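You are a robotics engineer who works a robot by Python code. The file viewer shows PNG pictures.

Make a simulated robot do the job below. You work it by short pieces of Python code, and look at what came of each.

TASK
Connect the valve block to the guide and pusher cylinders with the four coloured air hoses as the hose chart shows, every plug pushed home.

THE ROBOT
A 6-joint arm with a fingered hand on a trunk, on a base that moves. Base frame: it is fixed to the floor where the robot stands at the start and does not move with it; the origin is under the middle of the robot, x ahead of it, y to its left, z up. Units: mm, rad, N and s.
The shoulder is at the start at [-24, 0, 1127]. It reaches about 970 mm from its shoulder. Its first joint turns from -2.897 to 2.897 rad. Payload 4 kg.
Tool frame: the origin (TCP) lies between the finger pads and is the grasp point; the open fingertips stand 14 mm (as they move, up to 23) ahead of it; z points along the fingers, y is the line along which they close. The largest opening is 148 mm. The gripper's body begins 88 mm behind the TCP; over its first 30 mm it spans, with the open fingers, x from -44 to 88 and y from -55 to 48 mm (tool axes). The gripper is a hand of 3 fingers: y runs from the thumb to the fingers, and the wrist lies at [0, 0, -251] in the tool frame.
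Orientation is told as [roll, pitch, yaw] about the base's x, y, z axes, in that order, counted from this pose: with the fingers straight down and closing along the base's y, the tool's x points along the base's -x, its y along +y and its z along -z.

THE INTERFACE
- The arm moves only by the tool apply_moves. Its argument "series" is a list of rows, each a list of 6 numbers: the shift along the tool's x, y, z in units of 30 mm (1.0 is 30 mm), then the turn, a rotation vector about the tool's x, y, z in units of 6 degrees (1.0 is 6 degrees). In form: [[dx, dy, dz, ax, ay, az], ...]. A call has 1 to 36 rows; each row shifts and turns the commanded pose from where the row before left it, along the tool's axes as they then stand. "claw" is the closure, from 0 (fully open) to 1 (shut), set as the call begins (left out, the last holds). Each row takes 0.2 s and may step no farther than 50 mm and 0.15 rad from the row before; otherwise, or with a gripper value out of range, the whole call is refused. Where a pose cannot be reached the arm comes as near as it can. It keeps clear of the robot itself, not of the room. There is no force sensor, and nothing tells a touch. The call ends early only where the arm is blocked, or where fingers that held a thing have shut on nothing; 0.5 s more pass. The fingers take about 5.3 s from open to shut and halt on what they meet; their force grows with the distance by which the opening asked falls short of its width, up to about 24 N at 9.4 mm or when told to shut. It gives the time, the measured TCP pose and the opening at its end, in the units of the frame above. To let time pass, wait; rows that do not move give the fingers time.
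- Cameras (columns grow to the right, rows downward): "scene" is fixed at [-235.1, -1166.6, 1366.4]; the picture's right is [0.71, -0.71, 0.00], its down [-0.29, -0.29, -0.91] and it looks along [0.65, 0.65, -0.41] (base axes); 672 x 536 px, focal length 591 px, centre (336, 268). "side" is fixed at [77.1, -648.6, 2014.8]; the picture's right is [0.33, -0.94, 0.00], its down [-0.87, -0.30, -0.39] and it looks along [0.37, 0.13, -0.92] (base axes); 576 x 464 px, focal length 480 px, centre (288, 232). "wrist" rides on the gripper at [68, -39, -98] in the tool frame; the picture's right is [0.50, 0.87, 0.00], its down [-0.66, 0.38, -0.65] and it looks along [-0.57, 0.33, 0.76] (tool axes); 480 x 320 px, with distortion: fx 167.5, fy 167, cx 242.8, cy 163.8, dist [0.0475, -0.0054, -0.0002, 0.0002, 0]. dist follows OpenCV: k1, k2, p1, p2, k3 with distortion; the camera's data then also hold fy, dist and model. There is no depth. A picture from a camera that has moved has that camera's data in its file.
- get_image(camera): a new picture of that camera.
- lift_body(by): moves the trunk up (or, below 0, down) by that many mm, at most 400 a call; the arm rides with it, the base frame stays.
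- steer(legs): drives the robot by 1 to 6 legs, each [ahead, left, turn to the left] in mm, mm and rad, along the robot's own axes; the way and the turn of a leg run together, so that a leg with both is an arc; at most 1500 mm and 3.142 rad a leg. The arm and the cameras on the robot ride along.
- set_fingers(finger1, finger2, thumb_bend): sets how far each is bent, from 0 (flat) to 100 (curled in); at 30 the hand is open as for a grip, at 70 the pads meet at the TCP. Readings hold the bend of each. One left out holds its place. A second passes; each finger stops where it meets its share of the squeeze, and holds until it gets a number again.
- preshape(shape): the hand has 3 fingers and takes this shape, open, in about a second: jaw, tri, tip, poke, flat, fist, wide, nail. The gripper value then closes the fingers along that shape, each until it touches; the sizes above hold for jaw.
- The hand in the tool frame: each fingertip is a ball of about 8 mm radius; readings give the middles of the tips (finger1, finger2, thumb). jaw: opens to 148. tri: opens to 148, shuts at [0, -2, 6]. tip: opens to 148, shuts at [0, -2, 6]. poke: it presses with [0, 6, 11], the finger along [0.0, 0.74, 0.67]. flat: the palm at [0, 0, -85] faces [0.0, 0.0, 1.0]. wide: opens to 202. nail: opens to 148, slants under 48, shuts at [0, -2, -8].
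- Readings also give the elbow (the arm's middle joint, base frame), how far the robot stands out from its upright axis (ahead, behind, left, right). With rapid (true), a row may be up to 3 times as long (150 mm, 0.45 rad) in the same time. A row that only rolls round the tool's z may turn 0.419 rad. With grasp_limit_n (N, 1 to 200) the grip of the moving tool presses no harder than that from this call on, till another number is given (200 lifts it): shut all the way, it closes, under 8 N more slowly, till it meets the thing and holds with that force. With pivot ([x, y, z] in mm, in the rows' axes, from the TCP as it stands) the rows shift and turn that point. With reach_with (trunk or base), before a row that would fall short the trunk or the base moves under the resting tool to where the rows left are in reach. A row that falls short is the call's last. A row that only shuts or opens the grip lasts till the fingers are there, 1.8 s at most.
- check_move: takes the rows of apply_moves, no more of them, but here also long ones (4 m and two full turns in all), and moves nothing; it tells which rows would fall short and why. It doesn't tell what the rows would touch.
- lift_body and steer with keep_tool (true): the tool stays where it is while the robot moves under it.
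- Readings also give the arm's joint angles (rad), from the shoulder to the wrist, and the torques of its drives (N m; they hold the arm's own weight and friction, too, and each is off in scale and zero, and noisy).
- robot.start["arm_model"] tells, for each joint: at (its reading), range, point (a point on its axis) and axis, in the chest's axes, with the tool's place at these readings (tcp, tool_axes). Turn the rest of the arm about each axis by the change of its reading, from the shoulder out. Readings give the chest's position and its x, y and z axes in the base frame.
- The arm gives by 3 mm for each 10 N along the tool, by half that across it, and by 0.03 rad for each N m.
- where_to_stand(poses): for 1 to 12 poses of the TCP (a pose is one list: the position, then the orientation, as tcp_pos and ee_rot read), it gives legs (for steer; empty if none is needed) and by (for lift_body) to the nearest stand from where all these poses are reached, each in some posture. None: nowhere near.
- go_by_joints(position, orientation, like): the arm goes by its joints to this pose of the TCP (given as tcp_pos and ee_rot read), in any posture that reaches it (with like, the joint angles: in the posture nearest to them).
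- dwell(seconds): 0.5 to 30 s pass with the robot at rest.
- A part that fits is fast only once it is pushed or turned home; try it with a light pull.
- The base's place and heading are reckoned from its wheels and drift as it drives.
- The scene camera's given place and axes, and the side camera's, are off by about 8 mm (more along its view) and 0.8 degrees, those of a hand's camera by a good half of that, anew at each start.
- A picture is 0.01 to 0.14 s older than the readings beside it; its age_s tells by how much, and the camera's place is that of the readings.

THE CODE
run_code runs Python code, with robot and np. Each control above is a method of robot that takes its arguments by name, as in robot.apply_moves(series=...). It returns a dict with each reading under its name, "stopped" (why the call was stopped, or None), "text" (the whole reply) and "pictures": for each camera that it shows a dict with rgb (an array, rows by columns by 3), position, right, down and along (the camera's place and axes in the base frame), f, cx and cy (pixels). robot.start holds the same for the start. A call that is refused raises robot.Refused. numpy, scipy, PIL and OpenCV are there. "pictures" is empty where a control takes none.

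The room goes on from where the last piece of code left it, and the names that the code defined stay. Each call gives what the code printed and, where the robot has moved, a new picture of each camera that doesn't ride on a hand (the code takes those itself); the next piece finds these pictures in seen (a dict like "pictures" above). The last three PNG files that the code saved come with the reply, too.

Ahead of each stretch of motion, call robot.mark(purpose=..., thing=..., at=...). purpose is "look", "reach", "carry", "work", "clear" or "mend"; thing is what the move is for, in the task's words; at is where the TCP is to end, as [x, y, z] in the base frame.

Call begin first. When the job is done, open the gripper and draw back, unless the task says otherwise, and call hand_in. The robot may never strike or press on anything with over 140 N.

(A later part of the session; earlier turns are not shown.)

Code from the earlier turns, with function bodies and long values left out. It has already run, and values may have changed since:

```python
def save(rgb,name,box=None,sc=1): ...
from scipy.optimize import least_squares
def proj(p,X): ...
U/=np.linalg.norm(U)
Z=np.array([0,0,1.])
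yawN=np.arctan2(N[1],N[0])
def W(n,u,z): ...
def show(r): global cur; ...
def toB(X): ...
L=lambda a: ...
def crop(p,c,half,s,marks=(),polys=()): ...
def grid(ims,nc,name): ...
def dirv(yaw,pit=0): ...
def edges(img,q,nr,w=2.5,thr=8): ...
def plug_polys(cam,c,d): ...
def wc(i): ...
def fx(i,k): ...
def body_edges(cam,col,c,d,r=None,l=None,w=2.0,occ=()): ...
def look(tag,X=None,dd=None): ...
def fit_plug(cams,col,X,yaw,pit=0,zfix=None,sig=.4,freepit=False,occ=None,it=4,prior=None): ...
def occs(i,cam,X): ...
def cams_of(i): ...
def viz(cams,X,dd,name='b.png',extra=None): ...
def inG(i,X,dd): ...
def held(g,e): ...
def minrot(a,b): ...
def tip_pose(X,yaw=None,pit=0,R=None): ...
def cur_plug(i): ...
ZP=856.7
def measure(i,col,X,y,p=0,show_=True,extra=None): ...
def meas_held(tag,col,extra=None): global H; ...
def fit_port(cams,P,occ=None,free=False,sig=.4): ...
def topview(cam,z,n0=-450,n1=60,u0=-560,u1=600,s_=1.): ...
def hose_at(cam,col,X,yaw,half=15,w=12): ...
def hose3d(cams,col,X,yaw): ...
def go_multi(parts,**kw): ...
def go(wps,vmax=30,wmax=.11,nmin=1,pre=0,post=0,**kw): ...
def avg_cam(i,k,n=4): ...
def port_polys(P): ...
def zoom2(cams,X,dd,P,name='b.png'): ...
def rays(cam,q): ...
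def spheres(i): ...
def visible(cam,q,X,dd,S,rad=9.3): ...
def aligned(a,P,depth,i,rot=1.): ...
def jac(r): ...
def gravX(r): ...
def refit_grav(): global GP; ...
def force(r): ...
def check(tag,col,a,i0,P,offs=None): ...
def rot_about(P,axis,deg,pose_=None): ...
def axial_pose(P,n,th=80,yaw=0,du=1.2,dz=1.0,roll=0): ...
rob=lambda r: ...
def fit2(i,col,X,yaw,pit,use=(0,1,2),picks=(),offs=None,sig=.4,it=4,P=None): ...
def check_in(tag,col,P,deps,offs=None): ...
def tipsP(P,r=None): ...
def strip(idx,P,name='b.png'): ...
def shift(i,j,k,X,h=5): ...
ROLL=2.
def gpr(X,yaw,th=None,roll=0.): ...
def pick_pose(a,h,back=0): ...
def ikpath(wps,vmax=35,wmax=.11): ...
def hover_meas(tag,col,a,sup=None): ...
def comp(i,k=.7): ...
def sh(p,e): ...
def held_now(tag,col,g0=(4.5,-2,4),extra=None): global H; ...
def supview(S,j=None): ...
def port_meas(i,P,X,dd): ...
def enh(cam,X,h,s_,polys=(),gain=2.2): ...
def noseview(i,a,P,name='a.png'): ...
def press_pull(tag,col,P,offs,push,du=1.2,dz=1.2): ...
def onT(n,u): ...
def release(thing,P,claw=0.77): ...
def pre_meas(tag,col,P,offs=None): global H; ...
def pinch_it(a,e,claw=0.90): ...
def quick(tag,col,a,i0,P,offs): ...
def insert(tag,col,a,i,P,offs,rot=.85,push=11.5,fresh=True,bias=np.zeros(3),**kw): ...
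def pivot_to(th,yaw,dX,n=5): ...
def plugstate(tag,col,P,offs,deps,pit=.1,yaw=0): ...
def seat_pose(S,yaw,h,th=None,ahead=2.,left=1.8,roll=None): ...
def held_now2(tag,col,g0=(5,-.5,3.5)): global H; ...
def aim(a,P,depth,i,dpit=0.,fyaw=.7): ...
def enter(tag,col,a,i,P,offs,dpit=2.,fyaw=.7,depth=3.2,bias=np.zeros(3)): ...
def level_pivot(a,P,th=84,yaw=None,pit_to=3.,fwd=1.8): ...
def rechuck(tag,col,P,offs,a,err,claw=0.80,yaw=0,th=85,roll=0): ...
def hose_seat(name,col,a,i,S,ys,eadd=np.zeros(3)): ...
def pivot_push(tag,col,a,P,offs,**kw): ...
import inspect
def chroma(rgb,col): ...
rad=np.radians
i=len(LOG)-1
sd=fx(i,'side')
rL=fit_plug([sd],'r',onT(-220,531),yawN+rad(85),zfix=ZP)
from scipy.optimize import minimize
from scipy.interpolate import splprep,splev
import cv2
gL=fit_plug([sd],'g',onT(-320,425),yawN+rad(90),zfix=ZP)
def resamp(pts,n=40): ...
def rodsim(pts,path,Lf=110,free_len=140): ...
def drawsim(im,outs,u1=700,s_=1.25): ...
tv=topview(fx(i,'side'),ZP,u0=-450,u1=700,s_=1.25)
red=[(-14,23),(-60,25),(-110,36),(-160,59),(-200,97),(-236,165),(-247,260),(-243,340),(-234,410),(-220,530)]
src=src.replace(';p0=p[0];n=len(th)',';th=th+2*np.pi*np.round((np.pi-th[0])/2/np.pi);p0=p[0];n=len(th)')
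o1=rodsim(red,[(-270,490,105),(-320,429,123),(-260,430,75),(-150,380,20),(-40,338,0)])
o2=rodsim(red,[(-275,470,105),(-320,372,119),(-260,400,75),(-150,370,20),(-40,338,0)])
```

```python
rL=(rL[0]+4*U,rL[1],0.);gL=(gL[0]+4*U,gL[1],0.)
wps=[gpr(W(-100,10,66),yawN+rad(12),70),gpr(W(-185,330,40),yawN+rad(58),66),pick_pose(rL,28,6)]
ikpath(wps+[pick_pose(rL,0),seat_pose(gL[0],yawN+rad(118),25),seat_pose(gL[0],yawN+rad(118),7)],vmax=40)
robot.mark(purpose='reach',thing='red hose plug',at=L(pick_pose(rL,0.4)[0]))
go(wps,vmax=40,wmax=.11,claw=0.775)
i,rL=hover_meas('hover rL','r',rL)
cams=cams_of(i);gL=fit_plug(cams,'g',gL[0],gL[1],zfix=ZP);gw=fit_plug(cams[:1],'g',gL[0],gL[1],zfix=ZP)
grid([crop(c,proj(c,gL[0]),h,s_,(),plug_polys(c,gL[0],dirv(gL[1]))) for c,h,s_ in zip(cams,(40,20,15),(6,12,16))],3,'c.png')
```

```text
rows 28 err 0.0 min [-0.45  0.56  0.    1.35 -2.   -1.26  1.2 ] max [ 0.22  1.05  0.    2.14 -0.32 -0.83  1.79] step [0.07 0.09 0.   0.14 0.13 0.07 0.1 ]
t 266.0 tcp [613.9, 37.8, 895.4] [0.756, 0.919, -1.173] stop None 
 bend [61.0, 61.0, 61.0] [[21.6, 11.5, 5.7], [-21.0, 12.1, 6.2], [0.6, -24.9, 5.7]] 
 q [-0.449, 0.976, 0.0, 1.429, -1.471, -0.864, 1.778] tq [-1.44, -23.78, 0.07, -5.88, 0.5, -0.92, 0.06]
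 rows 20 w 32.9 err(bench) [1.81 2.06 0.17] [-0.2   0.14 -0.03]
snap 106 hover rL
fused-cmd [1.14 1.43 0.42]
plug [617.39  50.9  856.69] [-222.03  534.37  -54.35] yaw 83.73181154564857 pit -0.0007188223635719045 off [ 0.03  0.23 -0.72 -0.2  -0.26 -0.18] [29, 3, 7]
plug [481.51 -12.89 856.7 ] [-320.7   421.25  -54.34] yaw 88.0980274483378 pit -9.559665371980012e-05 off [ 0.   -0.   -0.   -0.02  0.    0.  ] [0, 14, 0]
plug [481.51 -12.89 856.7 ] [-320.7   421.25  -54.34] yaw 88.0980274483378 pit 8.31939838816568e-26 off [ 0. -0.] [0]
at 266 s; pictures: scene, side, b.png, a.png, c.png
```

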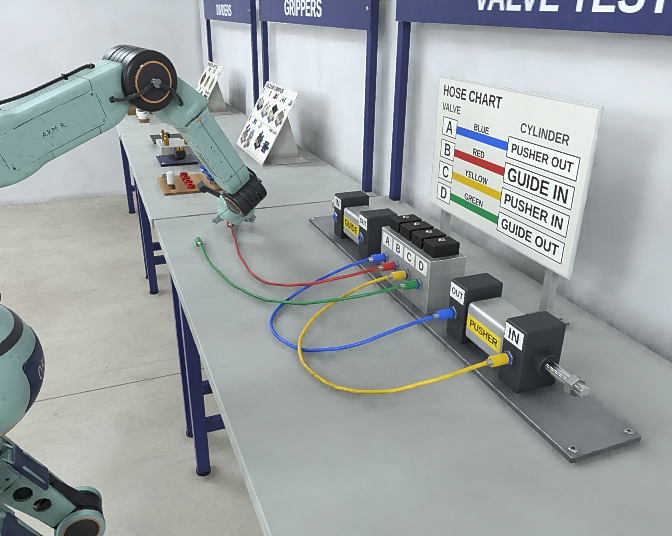

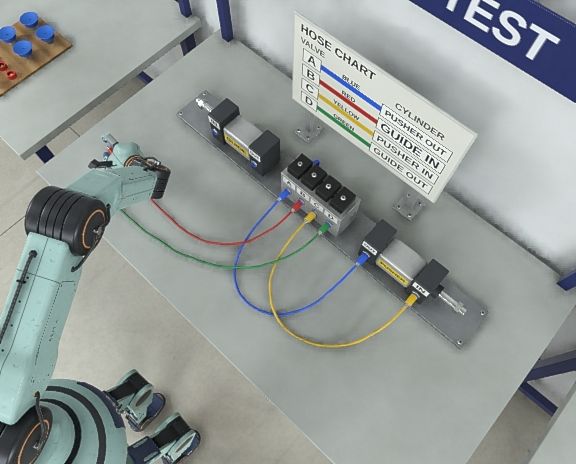

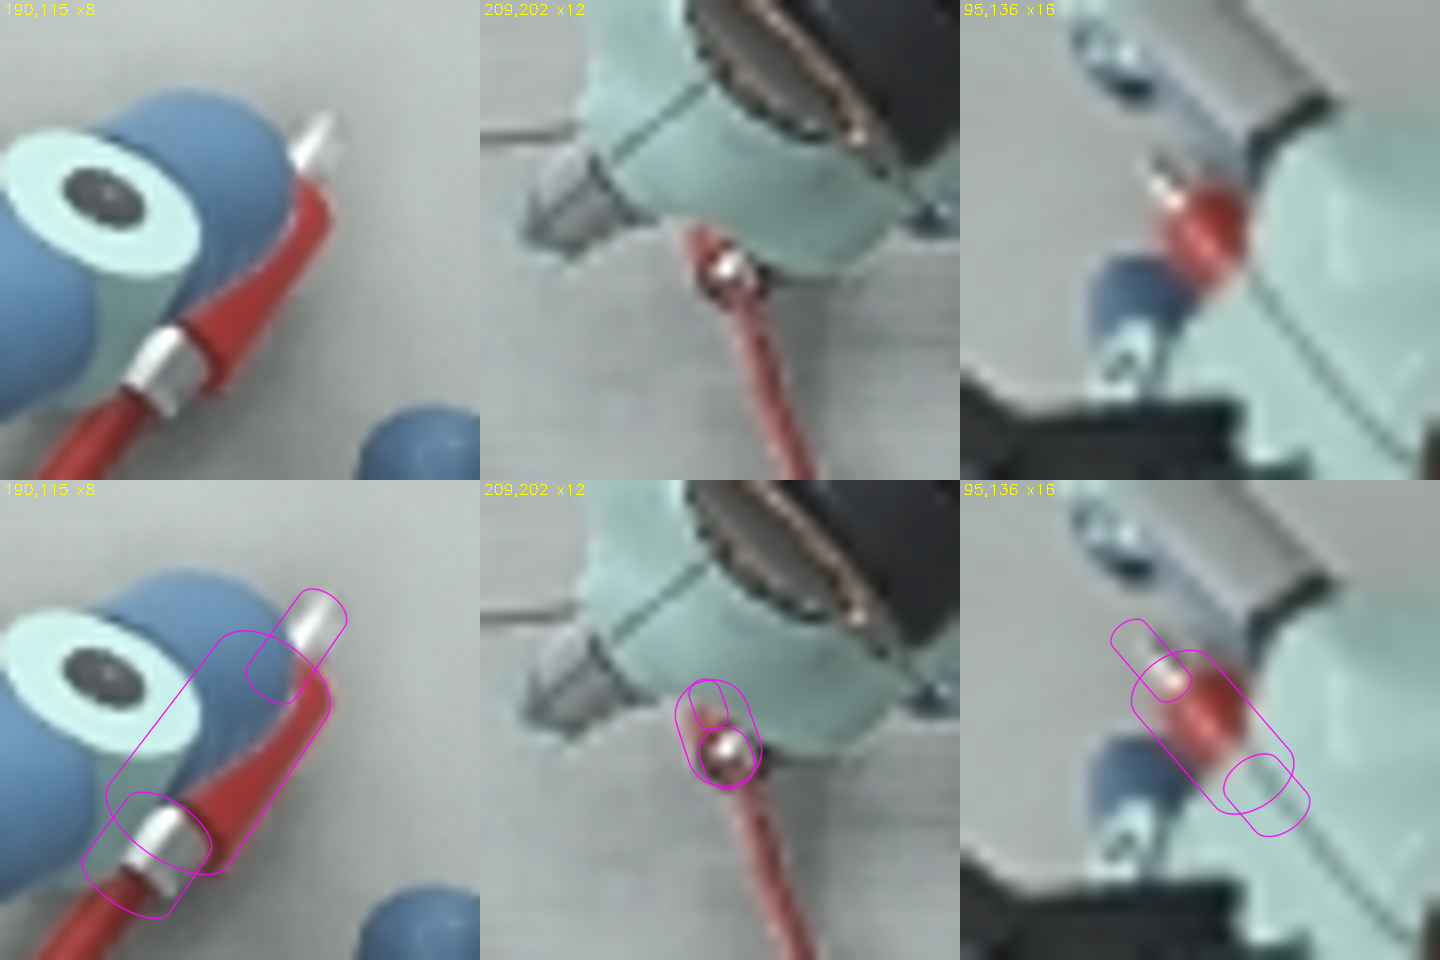

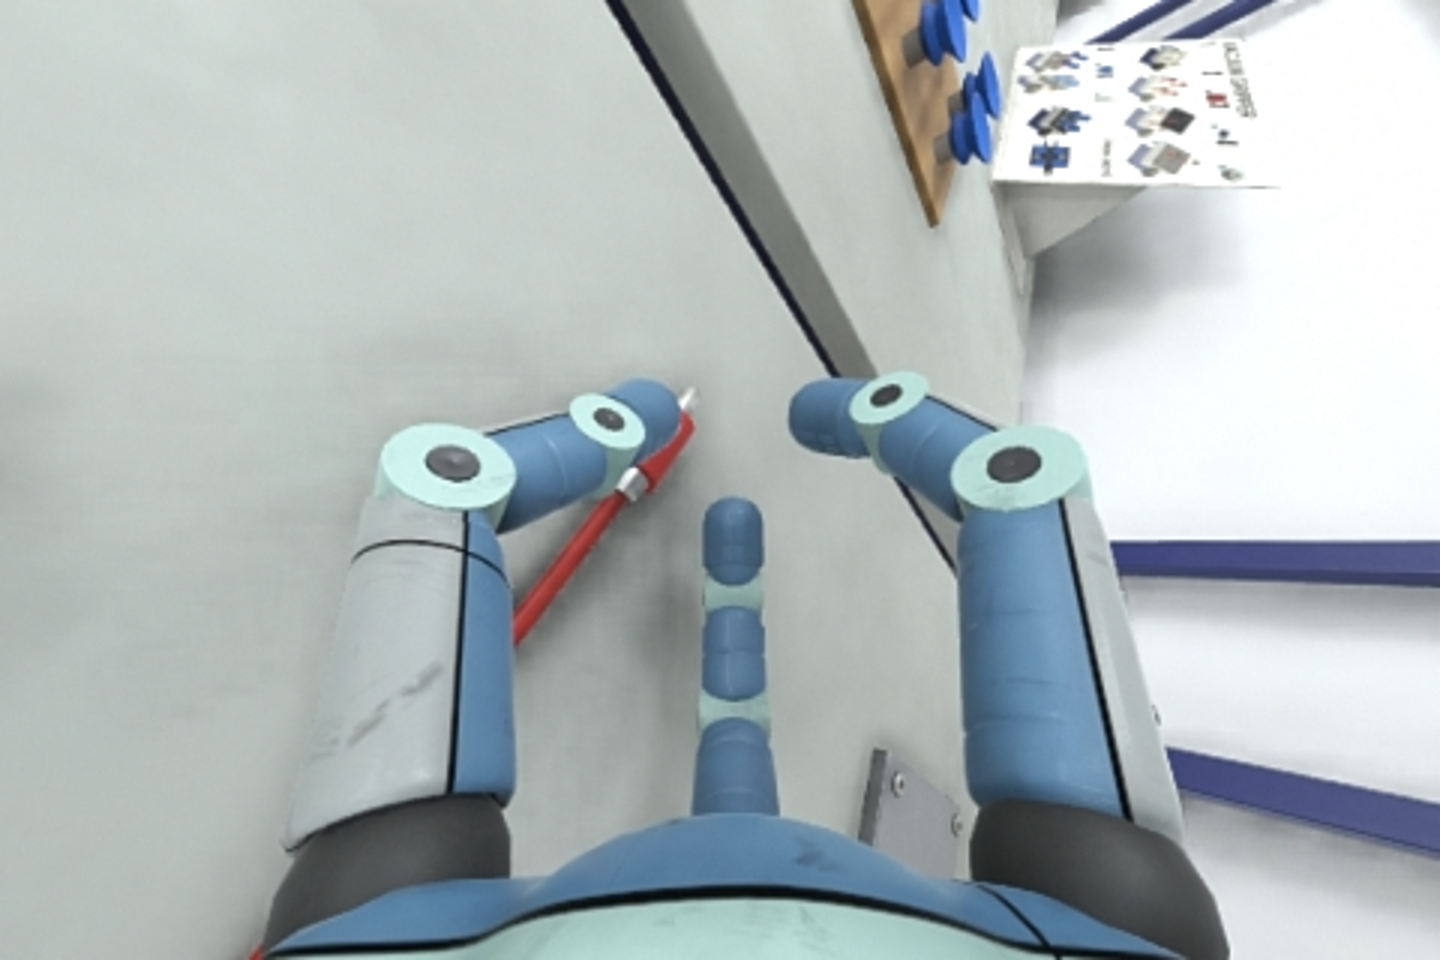

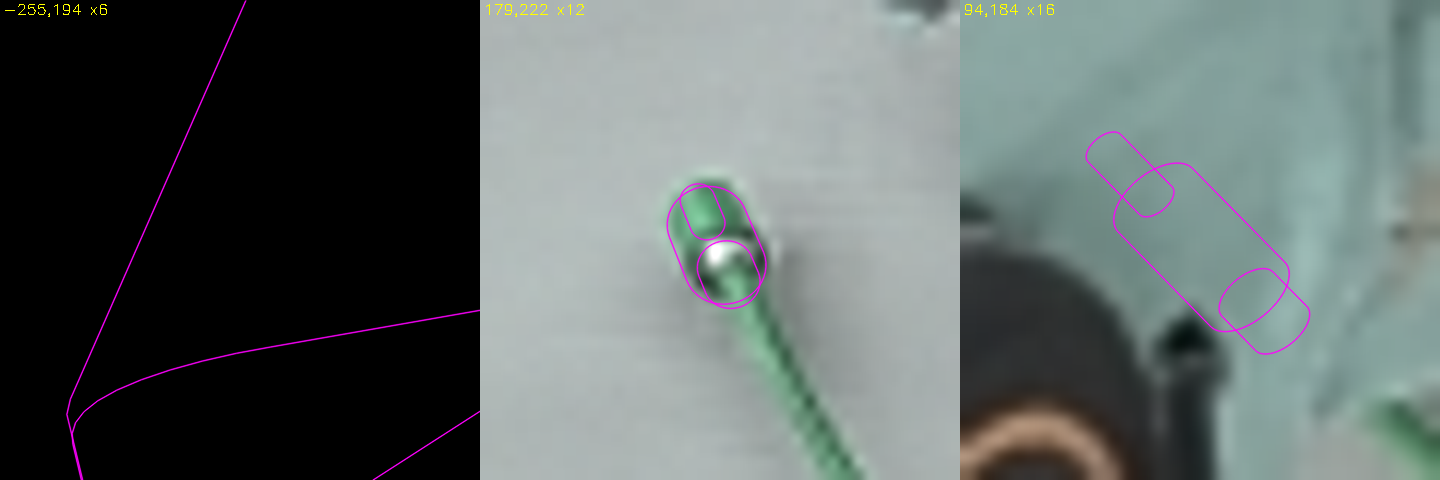

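```python
gL=(onT(-321.3,426.5),yawN+rad(88.5),0.)
e=comp(i);lat=pinch_it(rL,e,0.895)
ys=yawN+rad(117);S=gL[0]
robot.mark(purpose='carry',thing='red hose plug',at=L(seat_pose(S,ys,7.5)[0]))
mid=[gpr(onT(-231,525)+13*Z,yawN+rad(87),None,ROLL),gpr(onT(-277,487)+26*Z,yawN+rad(103),None,ROLL)]
go(mid+[sh(seat_pose(S,ys,27,None,2.5,-lat),e)],vmax=30,wmax=.11,nmin=5)
i,a=held_now2('over gL','r',g0=(4,-.5,1))
cams=cams_of(i)
grid([crop(c,proj(c,gL[0]),h,s_,(),pl) for pl_ in (0,1) for c,h,s_ in zip(cams,(48,20,15),(5,12,16)) for pl in [plug_polys(c,gL[0],dirv(gL[1])) if pl_ else ()]],3,'c.png')
```

```text
t 267.1 tcp [614.6, 43.6, 872.8] [0.756, 0.918, -1.209] stop None 
 bend [61.0, 61.0, 61.0] [[21.6, 11.5, 5.7], [-19.6, 12.6, 6.0], [0.6, -24.9, 5.7]] 
 q [-0.464, 1.016, 0.0, 1.428, -1.389, -0.838, 1.719] tq [-1.56, -23.49, 0.21, -4.6, 0.41, -0.71, 0.07]
 rows 4 w 32.9 err(bench) [ 1.53 -0.27  0.07] [-0.24  0.11 -0.15]
[-0.04  0.57 -1.9 ]
t 268.2 tcp [616.5, 43.2, 868.6] [0.756, 0.918, -1.21] stop None 
 bend [68.0, 67.0, 65.0] [[12.6, 6.5, 3.5], [-11.4, 10.1, 4.3], [0.6, -15.7, 5.2]] 
 q [-0.464, 1.028, 0.0, 1.417, -1.388, -0.838, 1.716] tq [-1.59, -22.91, 0.33, -5.21, 0.42, -0.84, 0.12]
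 rows 5 w 19.6 err(bench) [3.43 0.13 1.27] [-0.24  0.11 -0.21]
[-0.    1.46 -1.82]
tips G [[7.8, 0.7, 21.7], [0.2, -14.4, 4.3], [-0.1, 13.9, 1.7]] lat -1.075128869403571
t 270.3 tcp [483.1, -11.8, 893.8] [0.764, 0.916, -0.626] stop None 
 bend [68.0, 66.0, 66.0] [[11.0, 6.1, 4.5], [-11.4, 10.1, 4.3], [0.2, -15.2, 5.7]] 
 q [-0.323, 0.953, 0.0, 1.477, -1.983, -1.246, 1.705] tq [-0.96, -22.79, 0.11, -5.25, 0.53, -1.04, 0.07]
 rows 8 w 15.7 err(bench) [ 1.21  1.31 -0.14] [-0.01 -0.21 -0.38]
snap 107 over gL
fused-cmd [0.97 1.62 0.16] tips G [[8.0, 0.2, 19.9], [0.2, -14.4, 4.3], [0.3, 13.3, 1.4]]
plug [485.09  -2.64 880.58] [-321.55  432.08  -30.46] yaw 110.52959154138316 pit -0.025892683559902926 off [ 0. -0.  0.  0.  0.  0.] [29, 0, 0]
fit2 c [-321.26  429.68  -28.97] tip [-331.94  453.67  -25.34] yaw 114.0 pit 7.9 sd [1.31 1.93] off [ 0.14  0.41 -0.29  0.06  0.    0.  ] [35, 17, 4, 0] cost 5
in G [ 4.88 -2.1  -1.41] yaw -2.5 pit 8.1 tip [31.1  -3.23  2.32]
tips along,left,up [[6.0, 1.8, 20.7], [-3.3, -12.7, 5.9], [-4.8, 15.0, 4.0]] z-ZP [46.7 30.7 28.6] 25.4
at 270 s; pictures: scene, side, a.png, b.png, c.png
```

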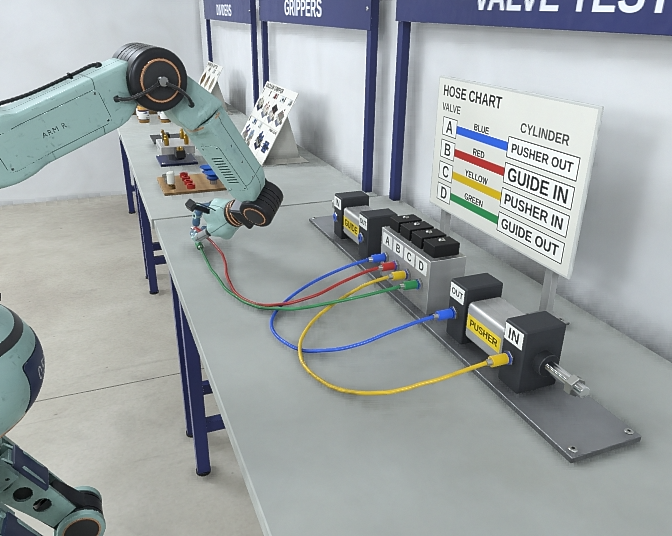

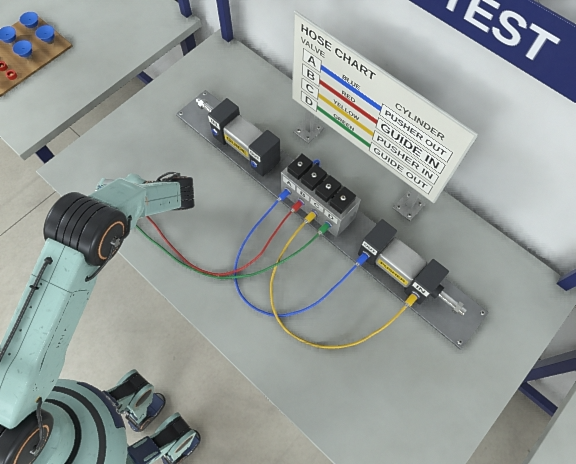

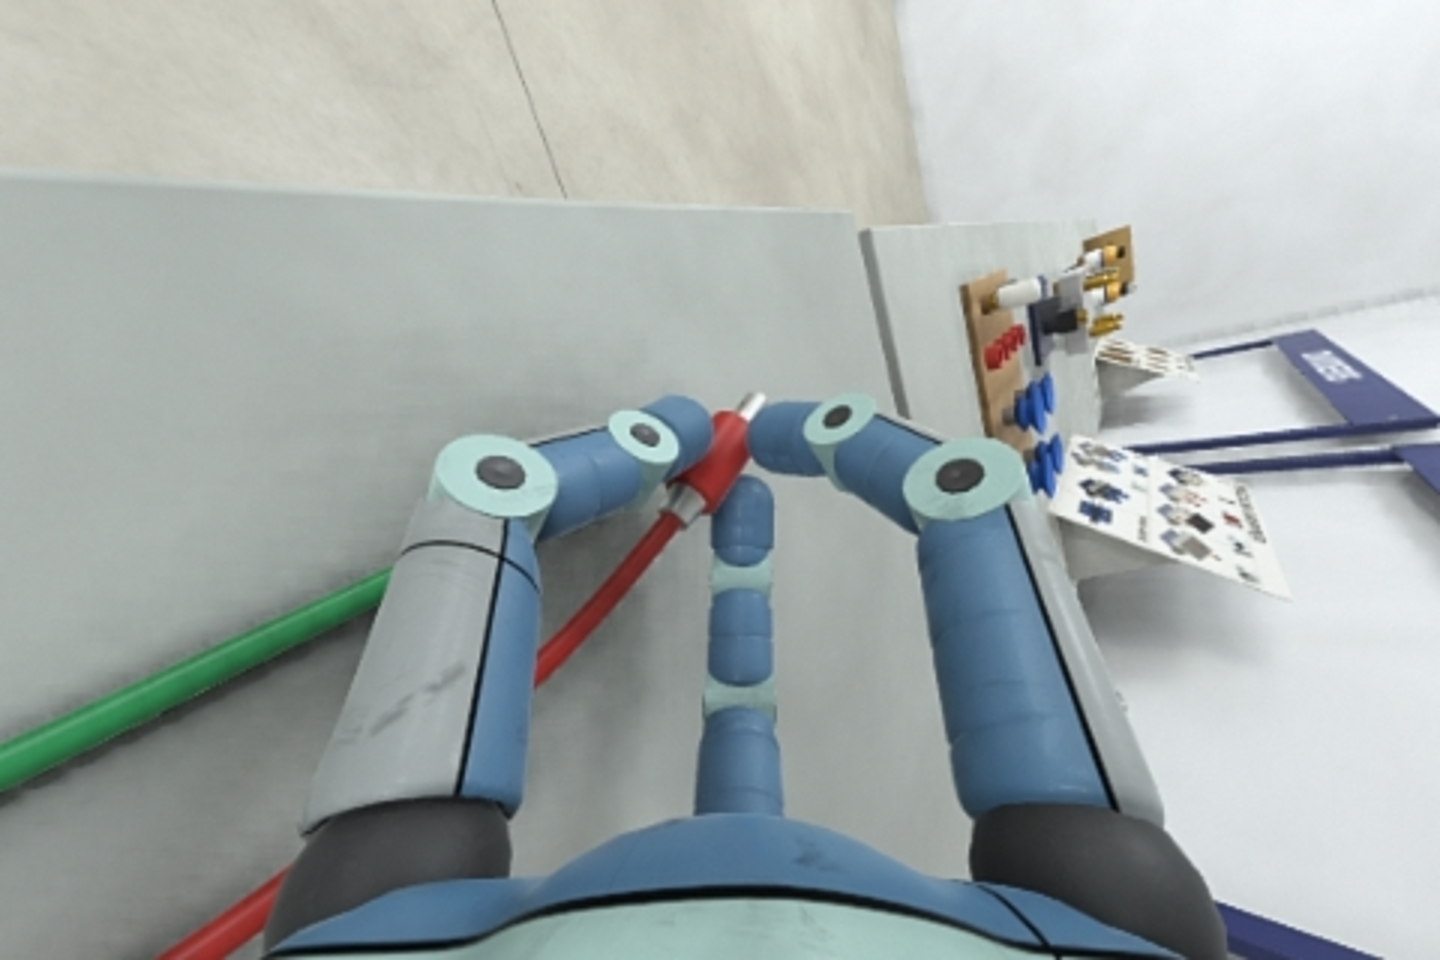

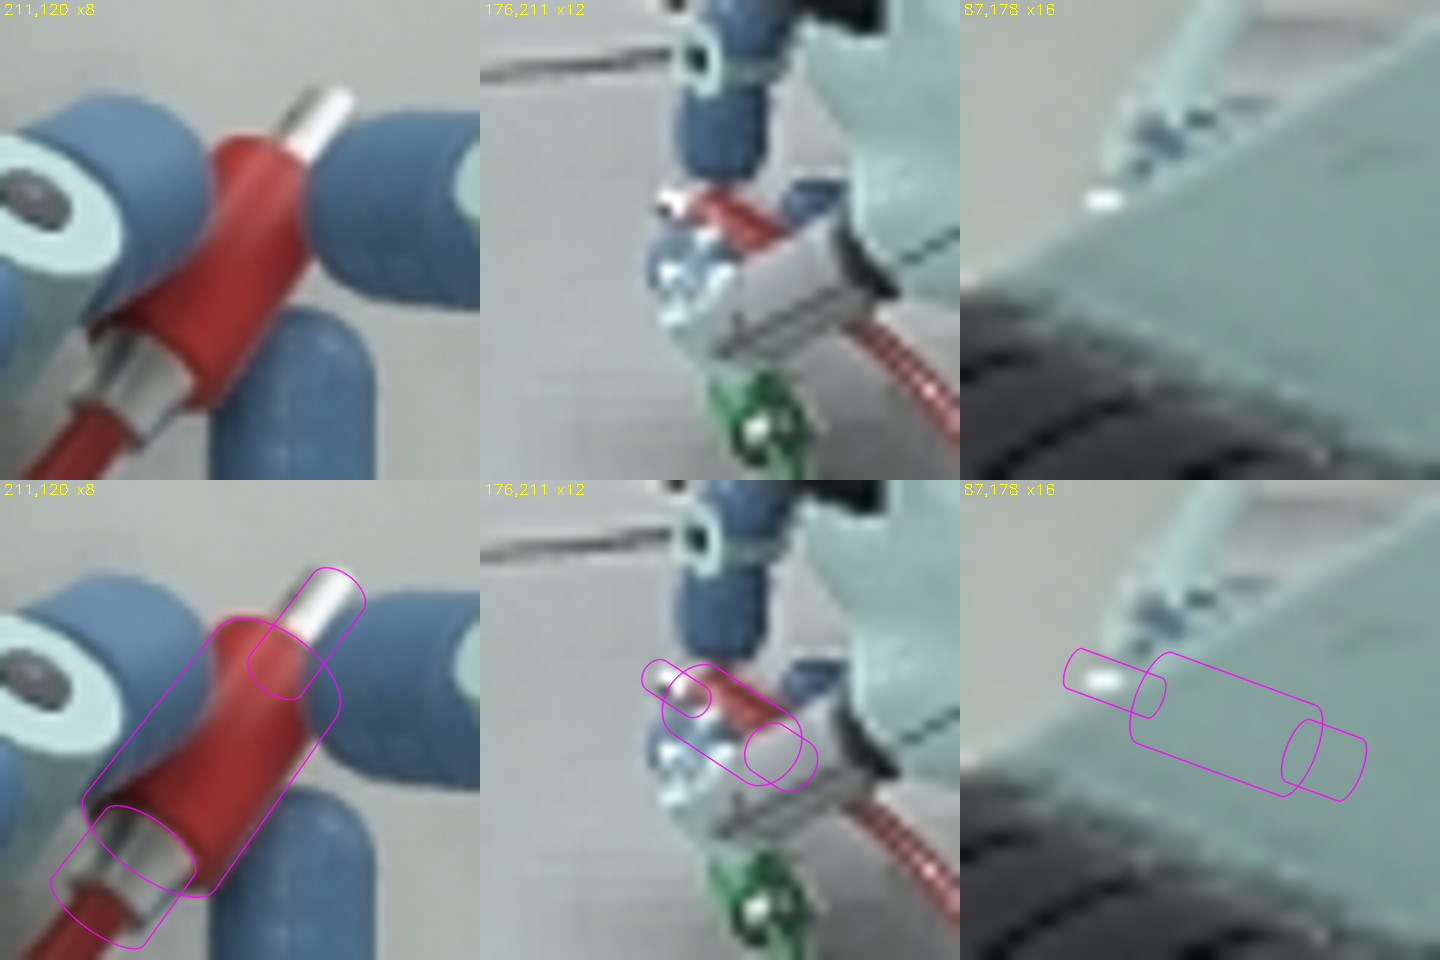

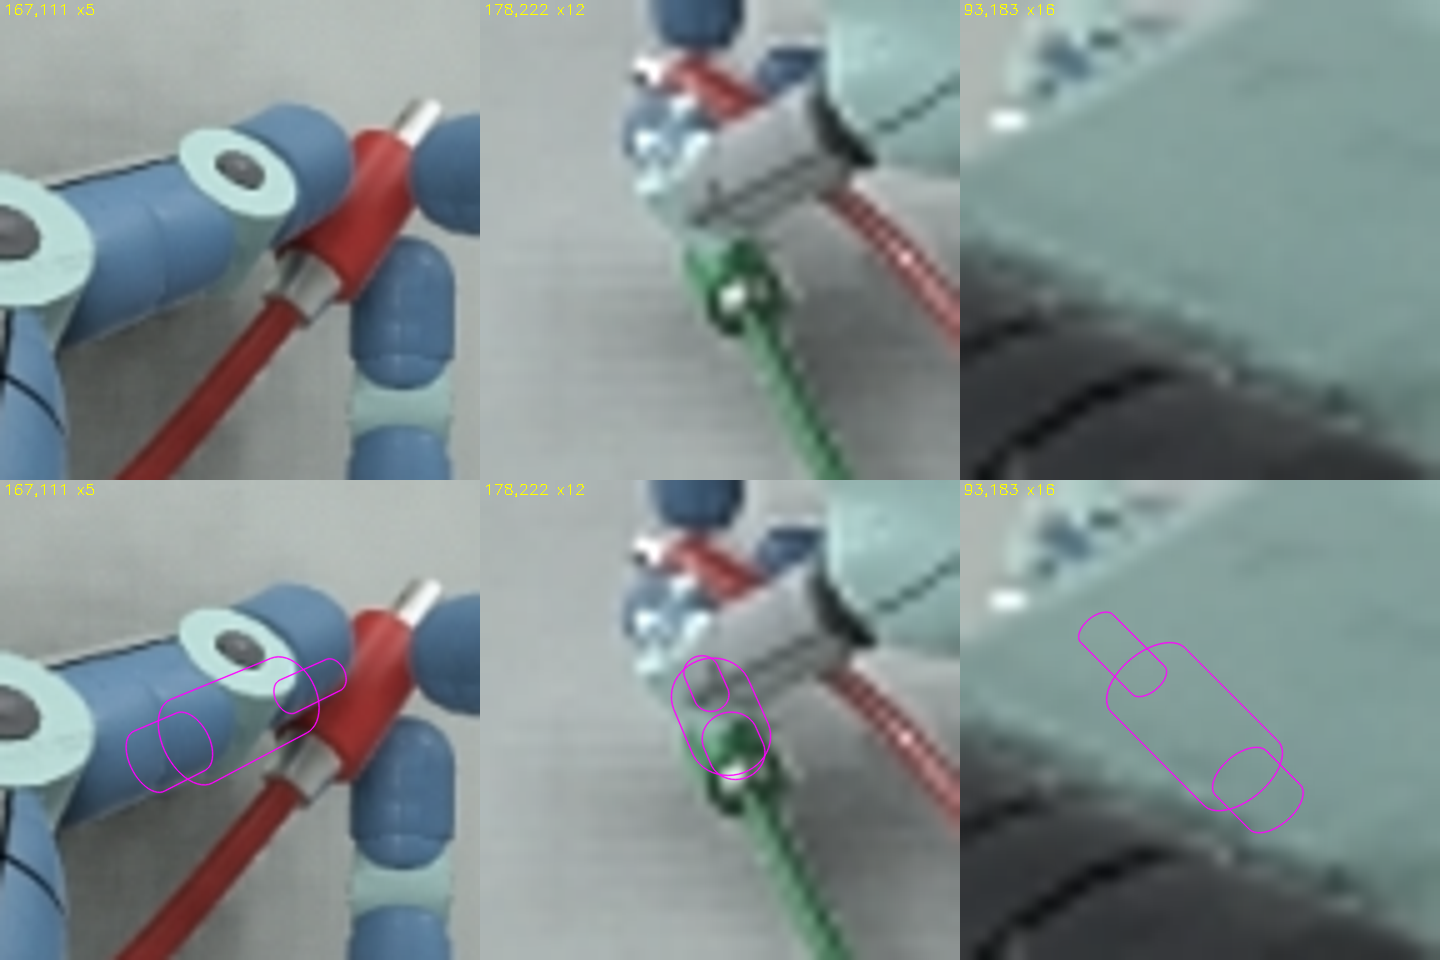

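```python
def bp(cam,uv,z):
    r=least_squares(lambda x:proj(cam,np.array([x[0],x[1],z]))-np.array(uv),gL[0][:2]).x;return np.array([r[0],r[1],z])
sc=cams[1]
def hil(k,c0):
    im=fx(k,'scene')['rgb'].astype(float).min(2);x0,y0=int(c0[0]),int(c0[1]);w=im[y0-2:y0+3,x0-2:x0+3];w=np.clip(w-.75*w.max(),0,None);gy,gx=np.mgrid[y0-2:y0+3,x0-2:x0+3];return np.array([(w*gx).sum(),(w*gy).sum()])/w.sum()+.5
h0=hil(106,(198.8,243.2));h1=hil(107,(199.3,246.6));print(h0,h1,toB(bp(sc,h0,ZP+3)),toB(bp(sc,h1,ZP+3)))
g1=fit_plug([sc],'g',onT(-327,395),yawN+rad(88),zfix=ZP,occ=[occs(i,sc,onT(-327,395))])
for u_ in (345,330,315,300):
    hose_at(cams[0],'g',onT(-326,u_),yawN+rad(90),half=6,w=16)
cand=(onT(-327.5,398),yawN+rad(88),0)
grid([crop(c,proj(c,cand[0]),h,s_,(),pl) for pl_ in (0,1) for c,h,s_ in zip([cams[0],sc,fx(106,'scene')],(80,12,12),(3,20,20)) for pl in [plug_polys(c,cand[0],dirv(cand[1])) if pl_ else ()]],3,'c.png')
```

```text
[198.65 242.93] [199.21 246.5 ] [-322.54  410.17  -51.34] [-325.37  386.64  -51.34]
plug [466.08 -40.63 856.7 ] [-323.65  389.65  -54.34] yaw 90.57116572436453 pit 9.391483684021153e-06 off [-0.   -0.01] [13]
hose [-324.8   345.    -59.14] yaw 90.2 width 5.3
hose [-324.67  330.    -59.14] yaw 90.8 width 5.3
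hose [-323.49  315.    -59.14] yaw 108.8 width 5.3
code35:16: RuntimeWarning: invalid value encountered in divide
  q=proj(cam,X+a*d+np.outer(t,l));v=map_coordinates(im,[q[:,1]-.5,q[:,0]-.5],order=1);v=v-np.percentile(v,20);v=np.clip(v/v.max()-.35,0,.3)
hose [nan nan nan] yaw nan width nan
at 270 s; pictures: c.png
```

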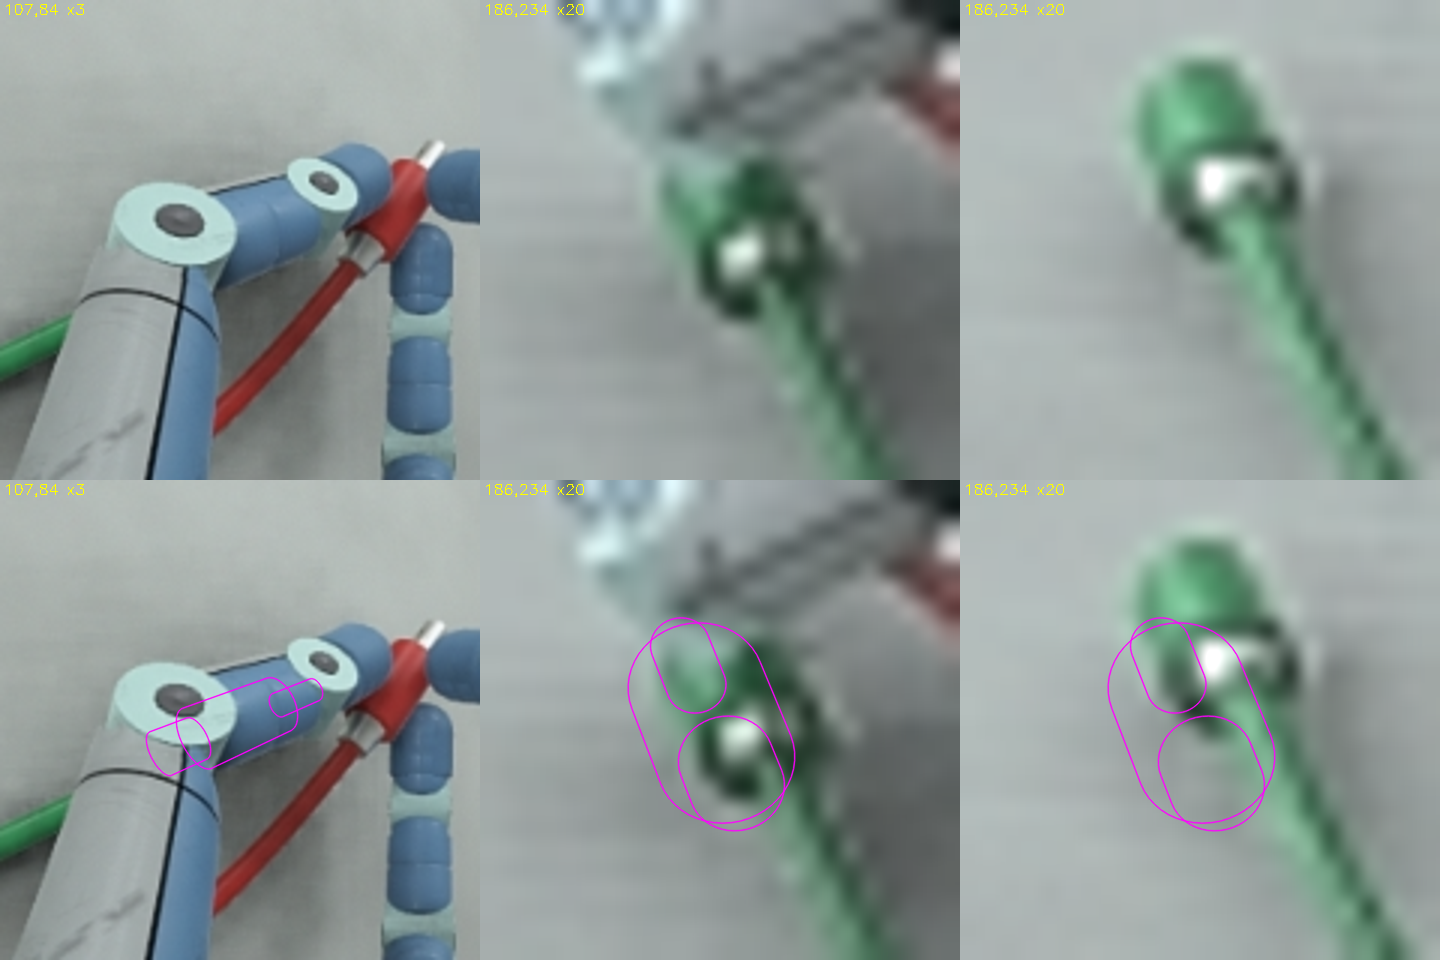

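```python
ys=yawN+rad(121);S=onT(-326.4,386.5)
robot.mark(purpose='carry',thing='red hose plug',at=L(seat_pose(S,ys,7.5)[0]))
go_multi([([sh(seat_pose(S,ys,23,None,2.5,-lat),e)],30,.115,3),([sh(seat_pose(S,ys,7.0,None,2.5,-lat),e)],30,.11,3)]);print(force(cur))
i,a=held_now2('on gL','r')
cams=cams_of(i)
grid([crop(c,proj(c,S),h,s_) for c,h,s_ in zip(cams,(48,20,15),(5,12,16))],3,'c.png')
```

```text
t 271.8 tcp [463.7, -48.6, 875.9] [0.768, 0.917, -0.549] stop None 
 bend [66.0, 66.0, 66.0] [[13.9, 7.9, 6.3], [-14.4, 8.3, 5.8], [-0.5, -13.5, 4.8]] 
 q [-0.262, 0.993, 0.0, 1.456, -2.073, -1.311, 1.655] tq [-0.56, -21.7, 0.33, -4.17, 0.3, 0.01, -0.05]
 rows 6 w 15.7 err(bench) [ 3.1  -0.28  1.96] [ 0.15 -0.17 -0.15]
[ 0.56  0.79 -4.9 ]
snap 108 on gL
fused-cmd [2.79 0.3  1.96] tips G [[11.1, 0.1, 22.1], [0.0, -14.4, 0.5], [-0.4, 11.4, 2.0]]
plug [463.12 -41.42 868.85] [-326.04  387.73  -42.19] yaw 120.8581744610284 pit 0.001404511333241569 off [0. 0. 0. 0. 0. 0.] [0, 0, 0]
fit2 c [-326.04  387.73  -42.19] tip [-339.63  410.48  -42.19] yaw 120.9 pit 0.0 sd [11.46 11.46] off [0. 0. 0. 0. 0. 0.] [0, 0, 0, 0] cost 0
in G [ 5.  -0.5  3.5] yaw -0.0 pit -0.0 tip [31.5 -0.5  3.5]
tips along,left,up [[6.1, 0.0, 18.7], [-5.0, -13.8, -3.4], [-5.4, 12.0, -1.2]] z-ZP [30.8  8.7 11. ] 12.2
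at 272 s; pictures: scene, side, a.png, b.png, c.png
```

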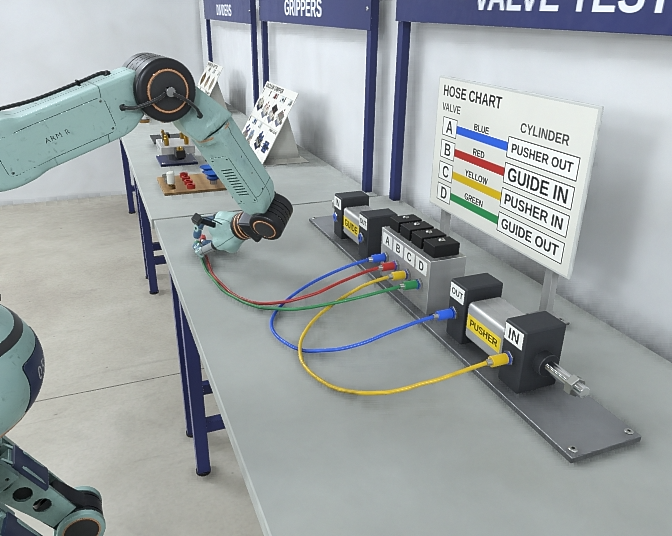

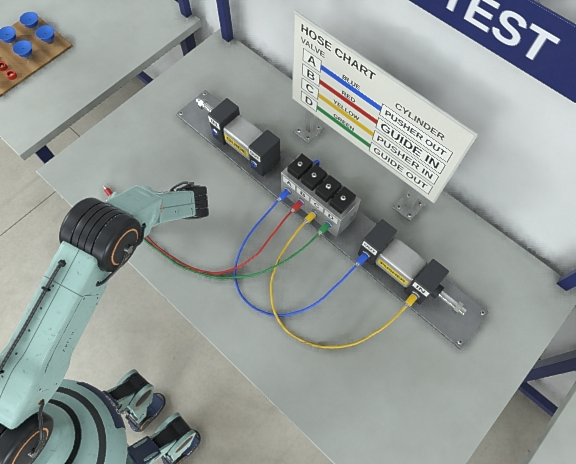

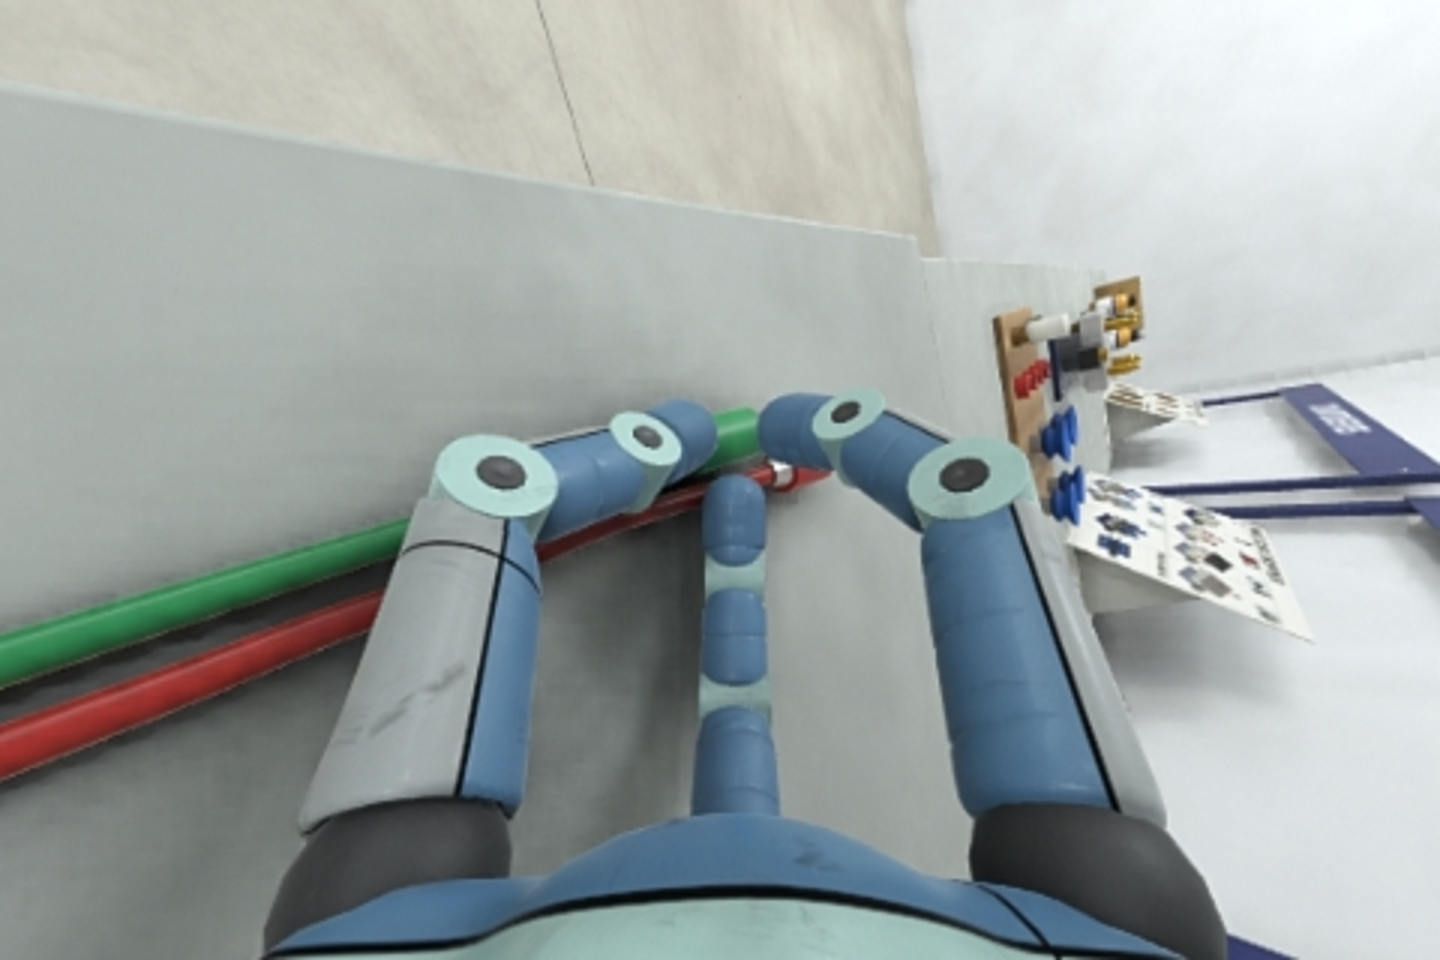

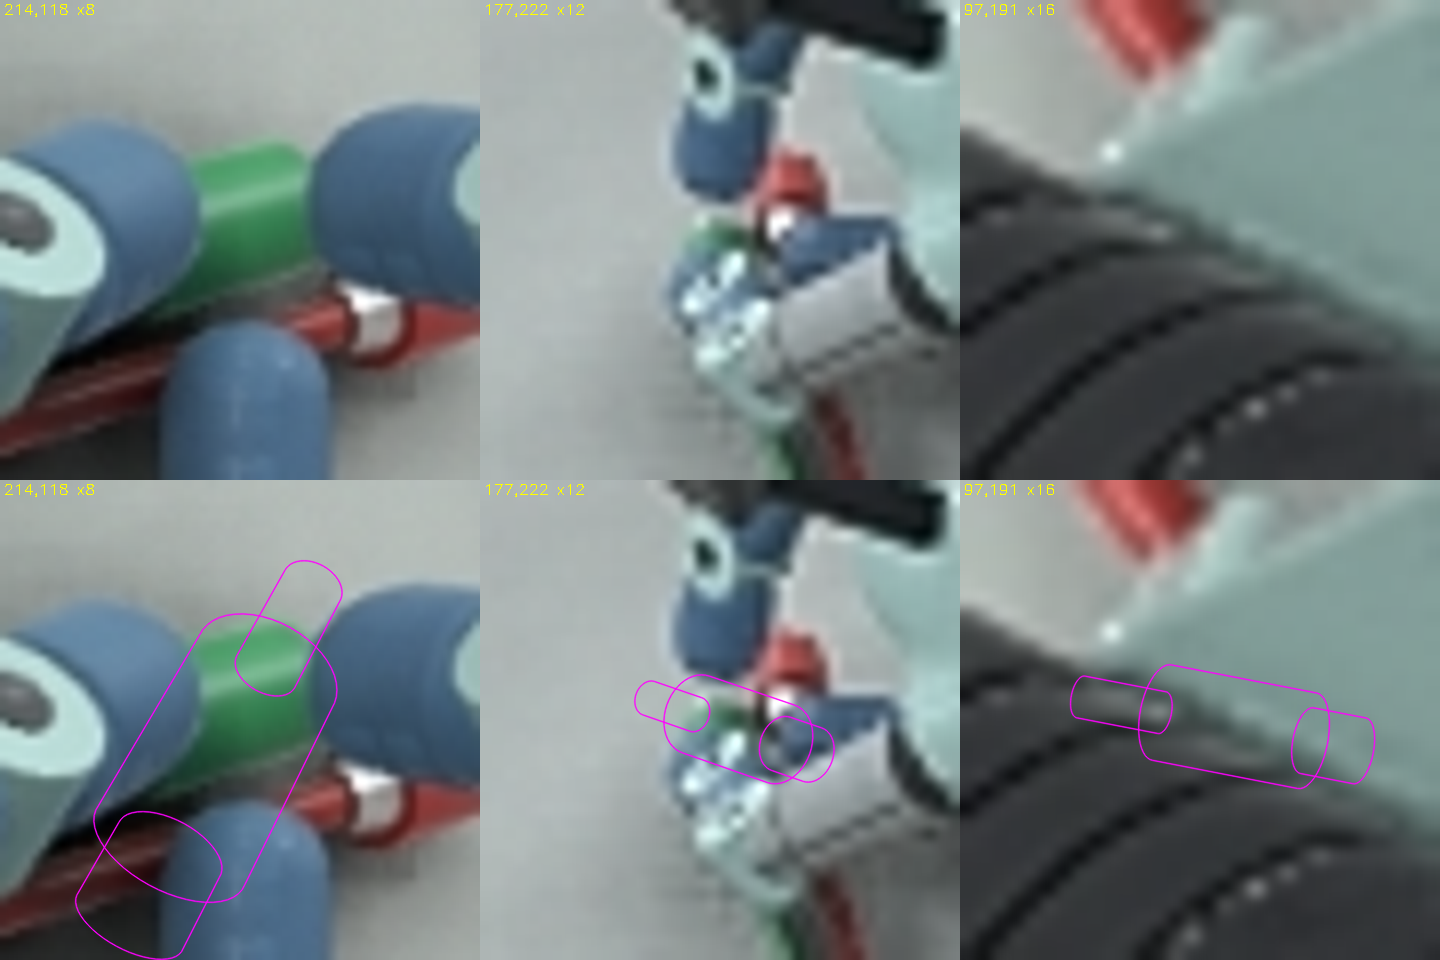

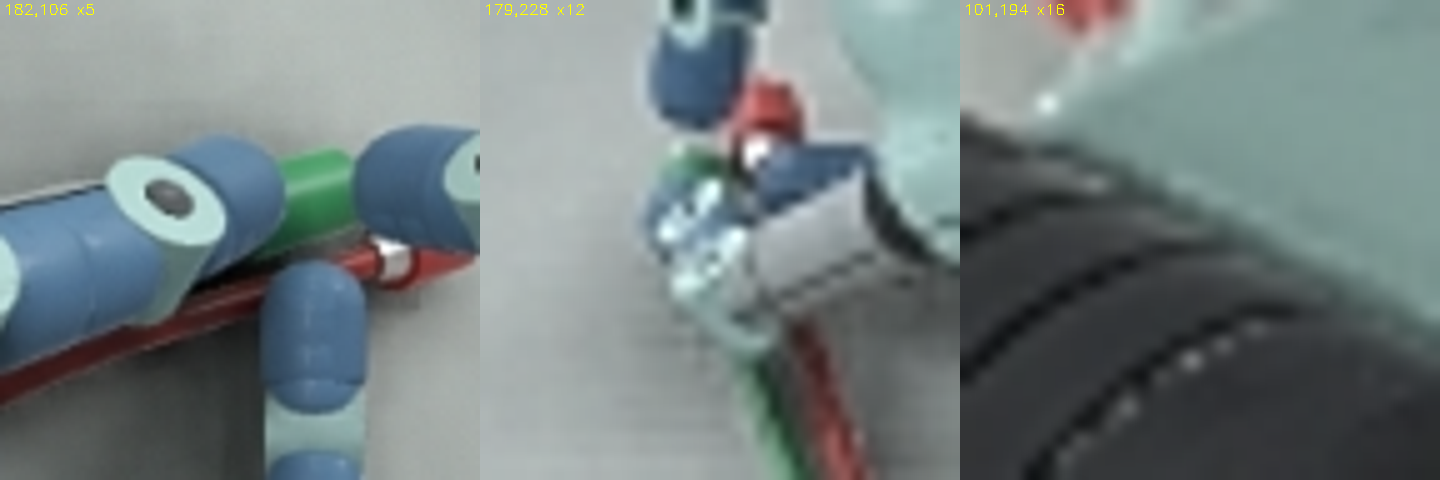

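```python
r1=fit_plug(cams,'r',onT(-306,442),yawN+rad(85),zfix=ZP,occ=[occs(i,c,onT(-306,442)) for c in cams],it=6)
r1=fit2(i,'r',*r1,it=5);viz(cams,r1[0],dirv(r1[1],r1[2]))
import shutil;shutil.copy('b.png','a.png')
g1=fit_plug(cams[:1],'g',onT(-325,394),yawN+rad(90),zfix=ZP,occ=[occs(i,c,onT(-325,394)) for c in cams],it=6)
for u_ in (345,330,315,300):
    hose_at(cams[0],'g',onT(-326,u_),yawN+rad(90),half=6,w=12)
for u_ in (375,330,315,300):
    hose_at(cams[0],'r',onT(-312,u_),yawN+rad(90),half=6,w=12)
grid([crop(cams[0],proj(cams[0],g1[0]),60,6,(),pl) for pl in ((),plug_polys(cams[0],g1[0],dirv(g1[1]))+plug_polys(cams[0],r1[0],dirv(r1[1],r1[2])))],2,'c.png')
```

```text
plug [499.54  -5.55 856.7 ] [-307.16  435.23  -54.34] yaw 90.42386842483532 pit 0.00012566669793641455 off [-0.01 -0.02 -0.02  0.13  0.02 -0.11] [1, 7, 10]
fit2 c [-310.15  434.45  -51.71] tip [-306.26  460.62  -53.23] yaw 81.5 pit -3.3 sd [1.02 2.22] off [-0.7   1.35 -0.27 -0.26 -0.5   0.04] [23, 10, 9, 15] cost 9
plug [472.52 -29.33 856.7 ] [-322.31  402.59  -54.34] yaw 85.1675930099319 pit 1.8797109891032417e-05 off [-0.01  0.  ] [8]
hose [-332.42  345.    -59.14] yaw 104.6 width 9.7
hose [-335.02  330.    -59.14] yaw 65.0 width 5.9
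hose [-332.75  315.    -59.14] yaw 70.2 width 4.9
hose [-334.01  300.    -59.14] yaw 88.0 width 5.1
hose [-316.28  375.    -59.14] yaw 91.0 width 4.9
hose [-313.25  330.    -59.14] yaw 39.2 width 10.1
hose [-311.56  315.    -59.14] yaw 55.5 width 6.5
hose [-322.23  300.    -59.14] yaw 88.0 width 3.6
at 272 s; pictures: b.png, a.png, c.png
```

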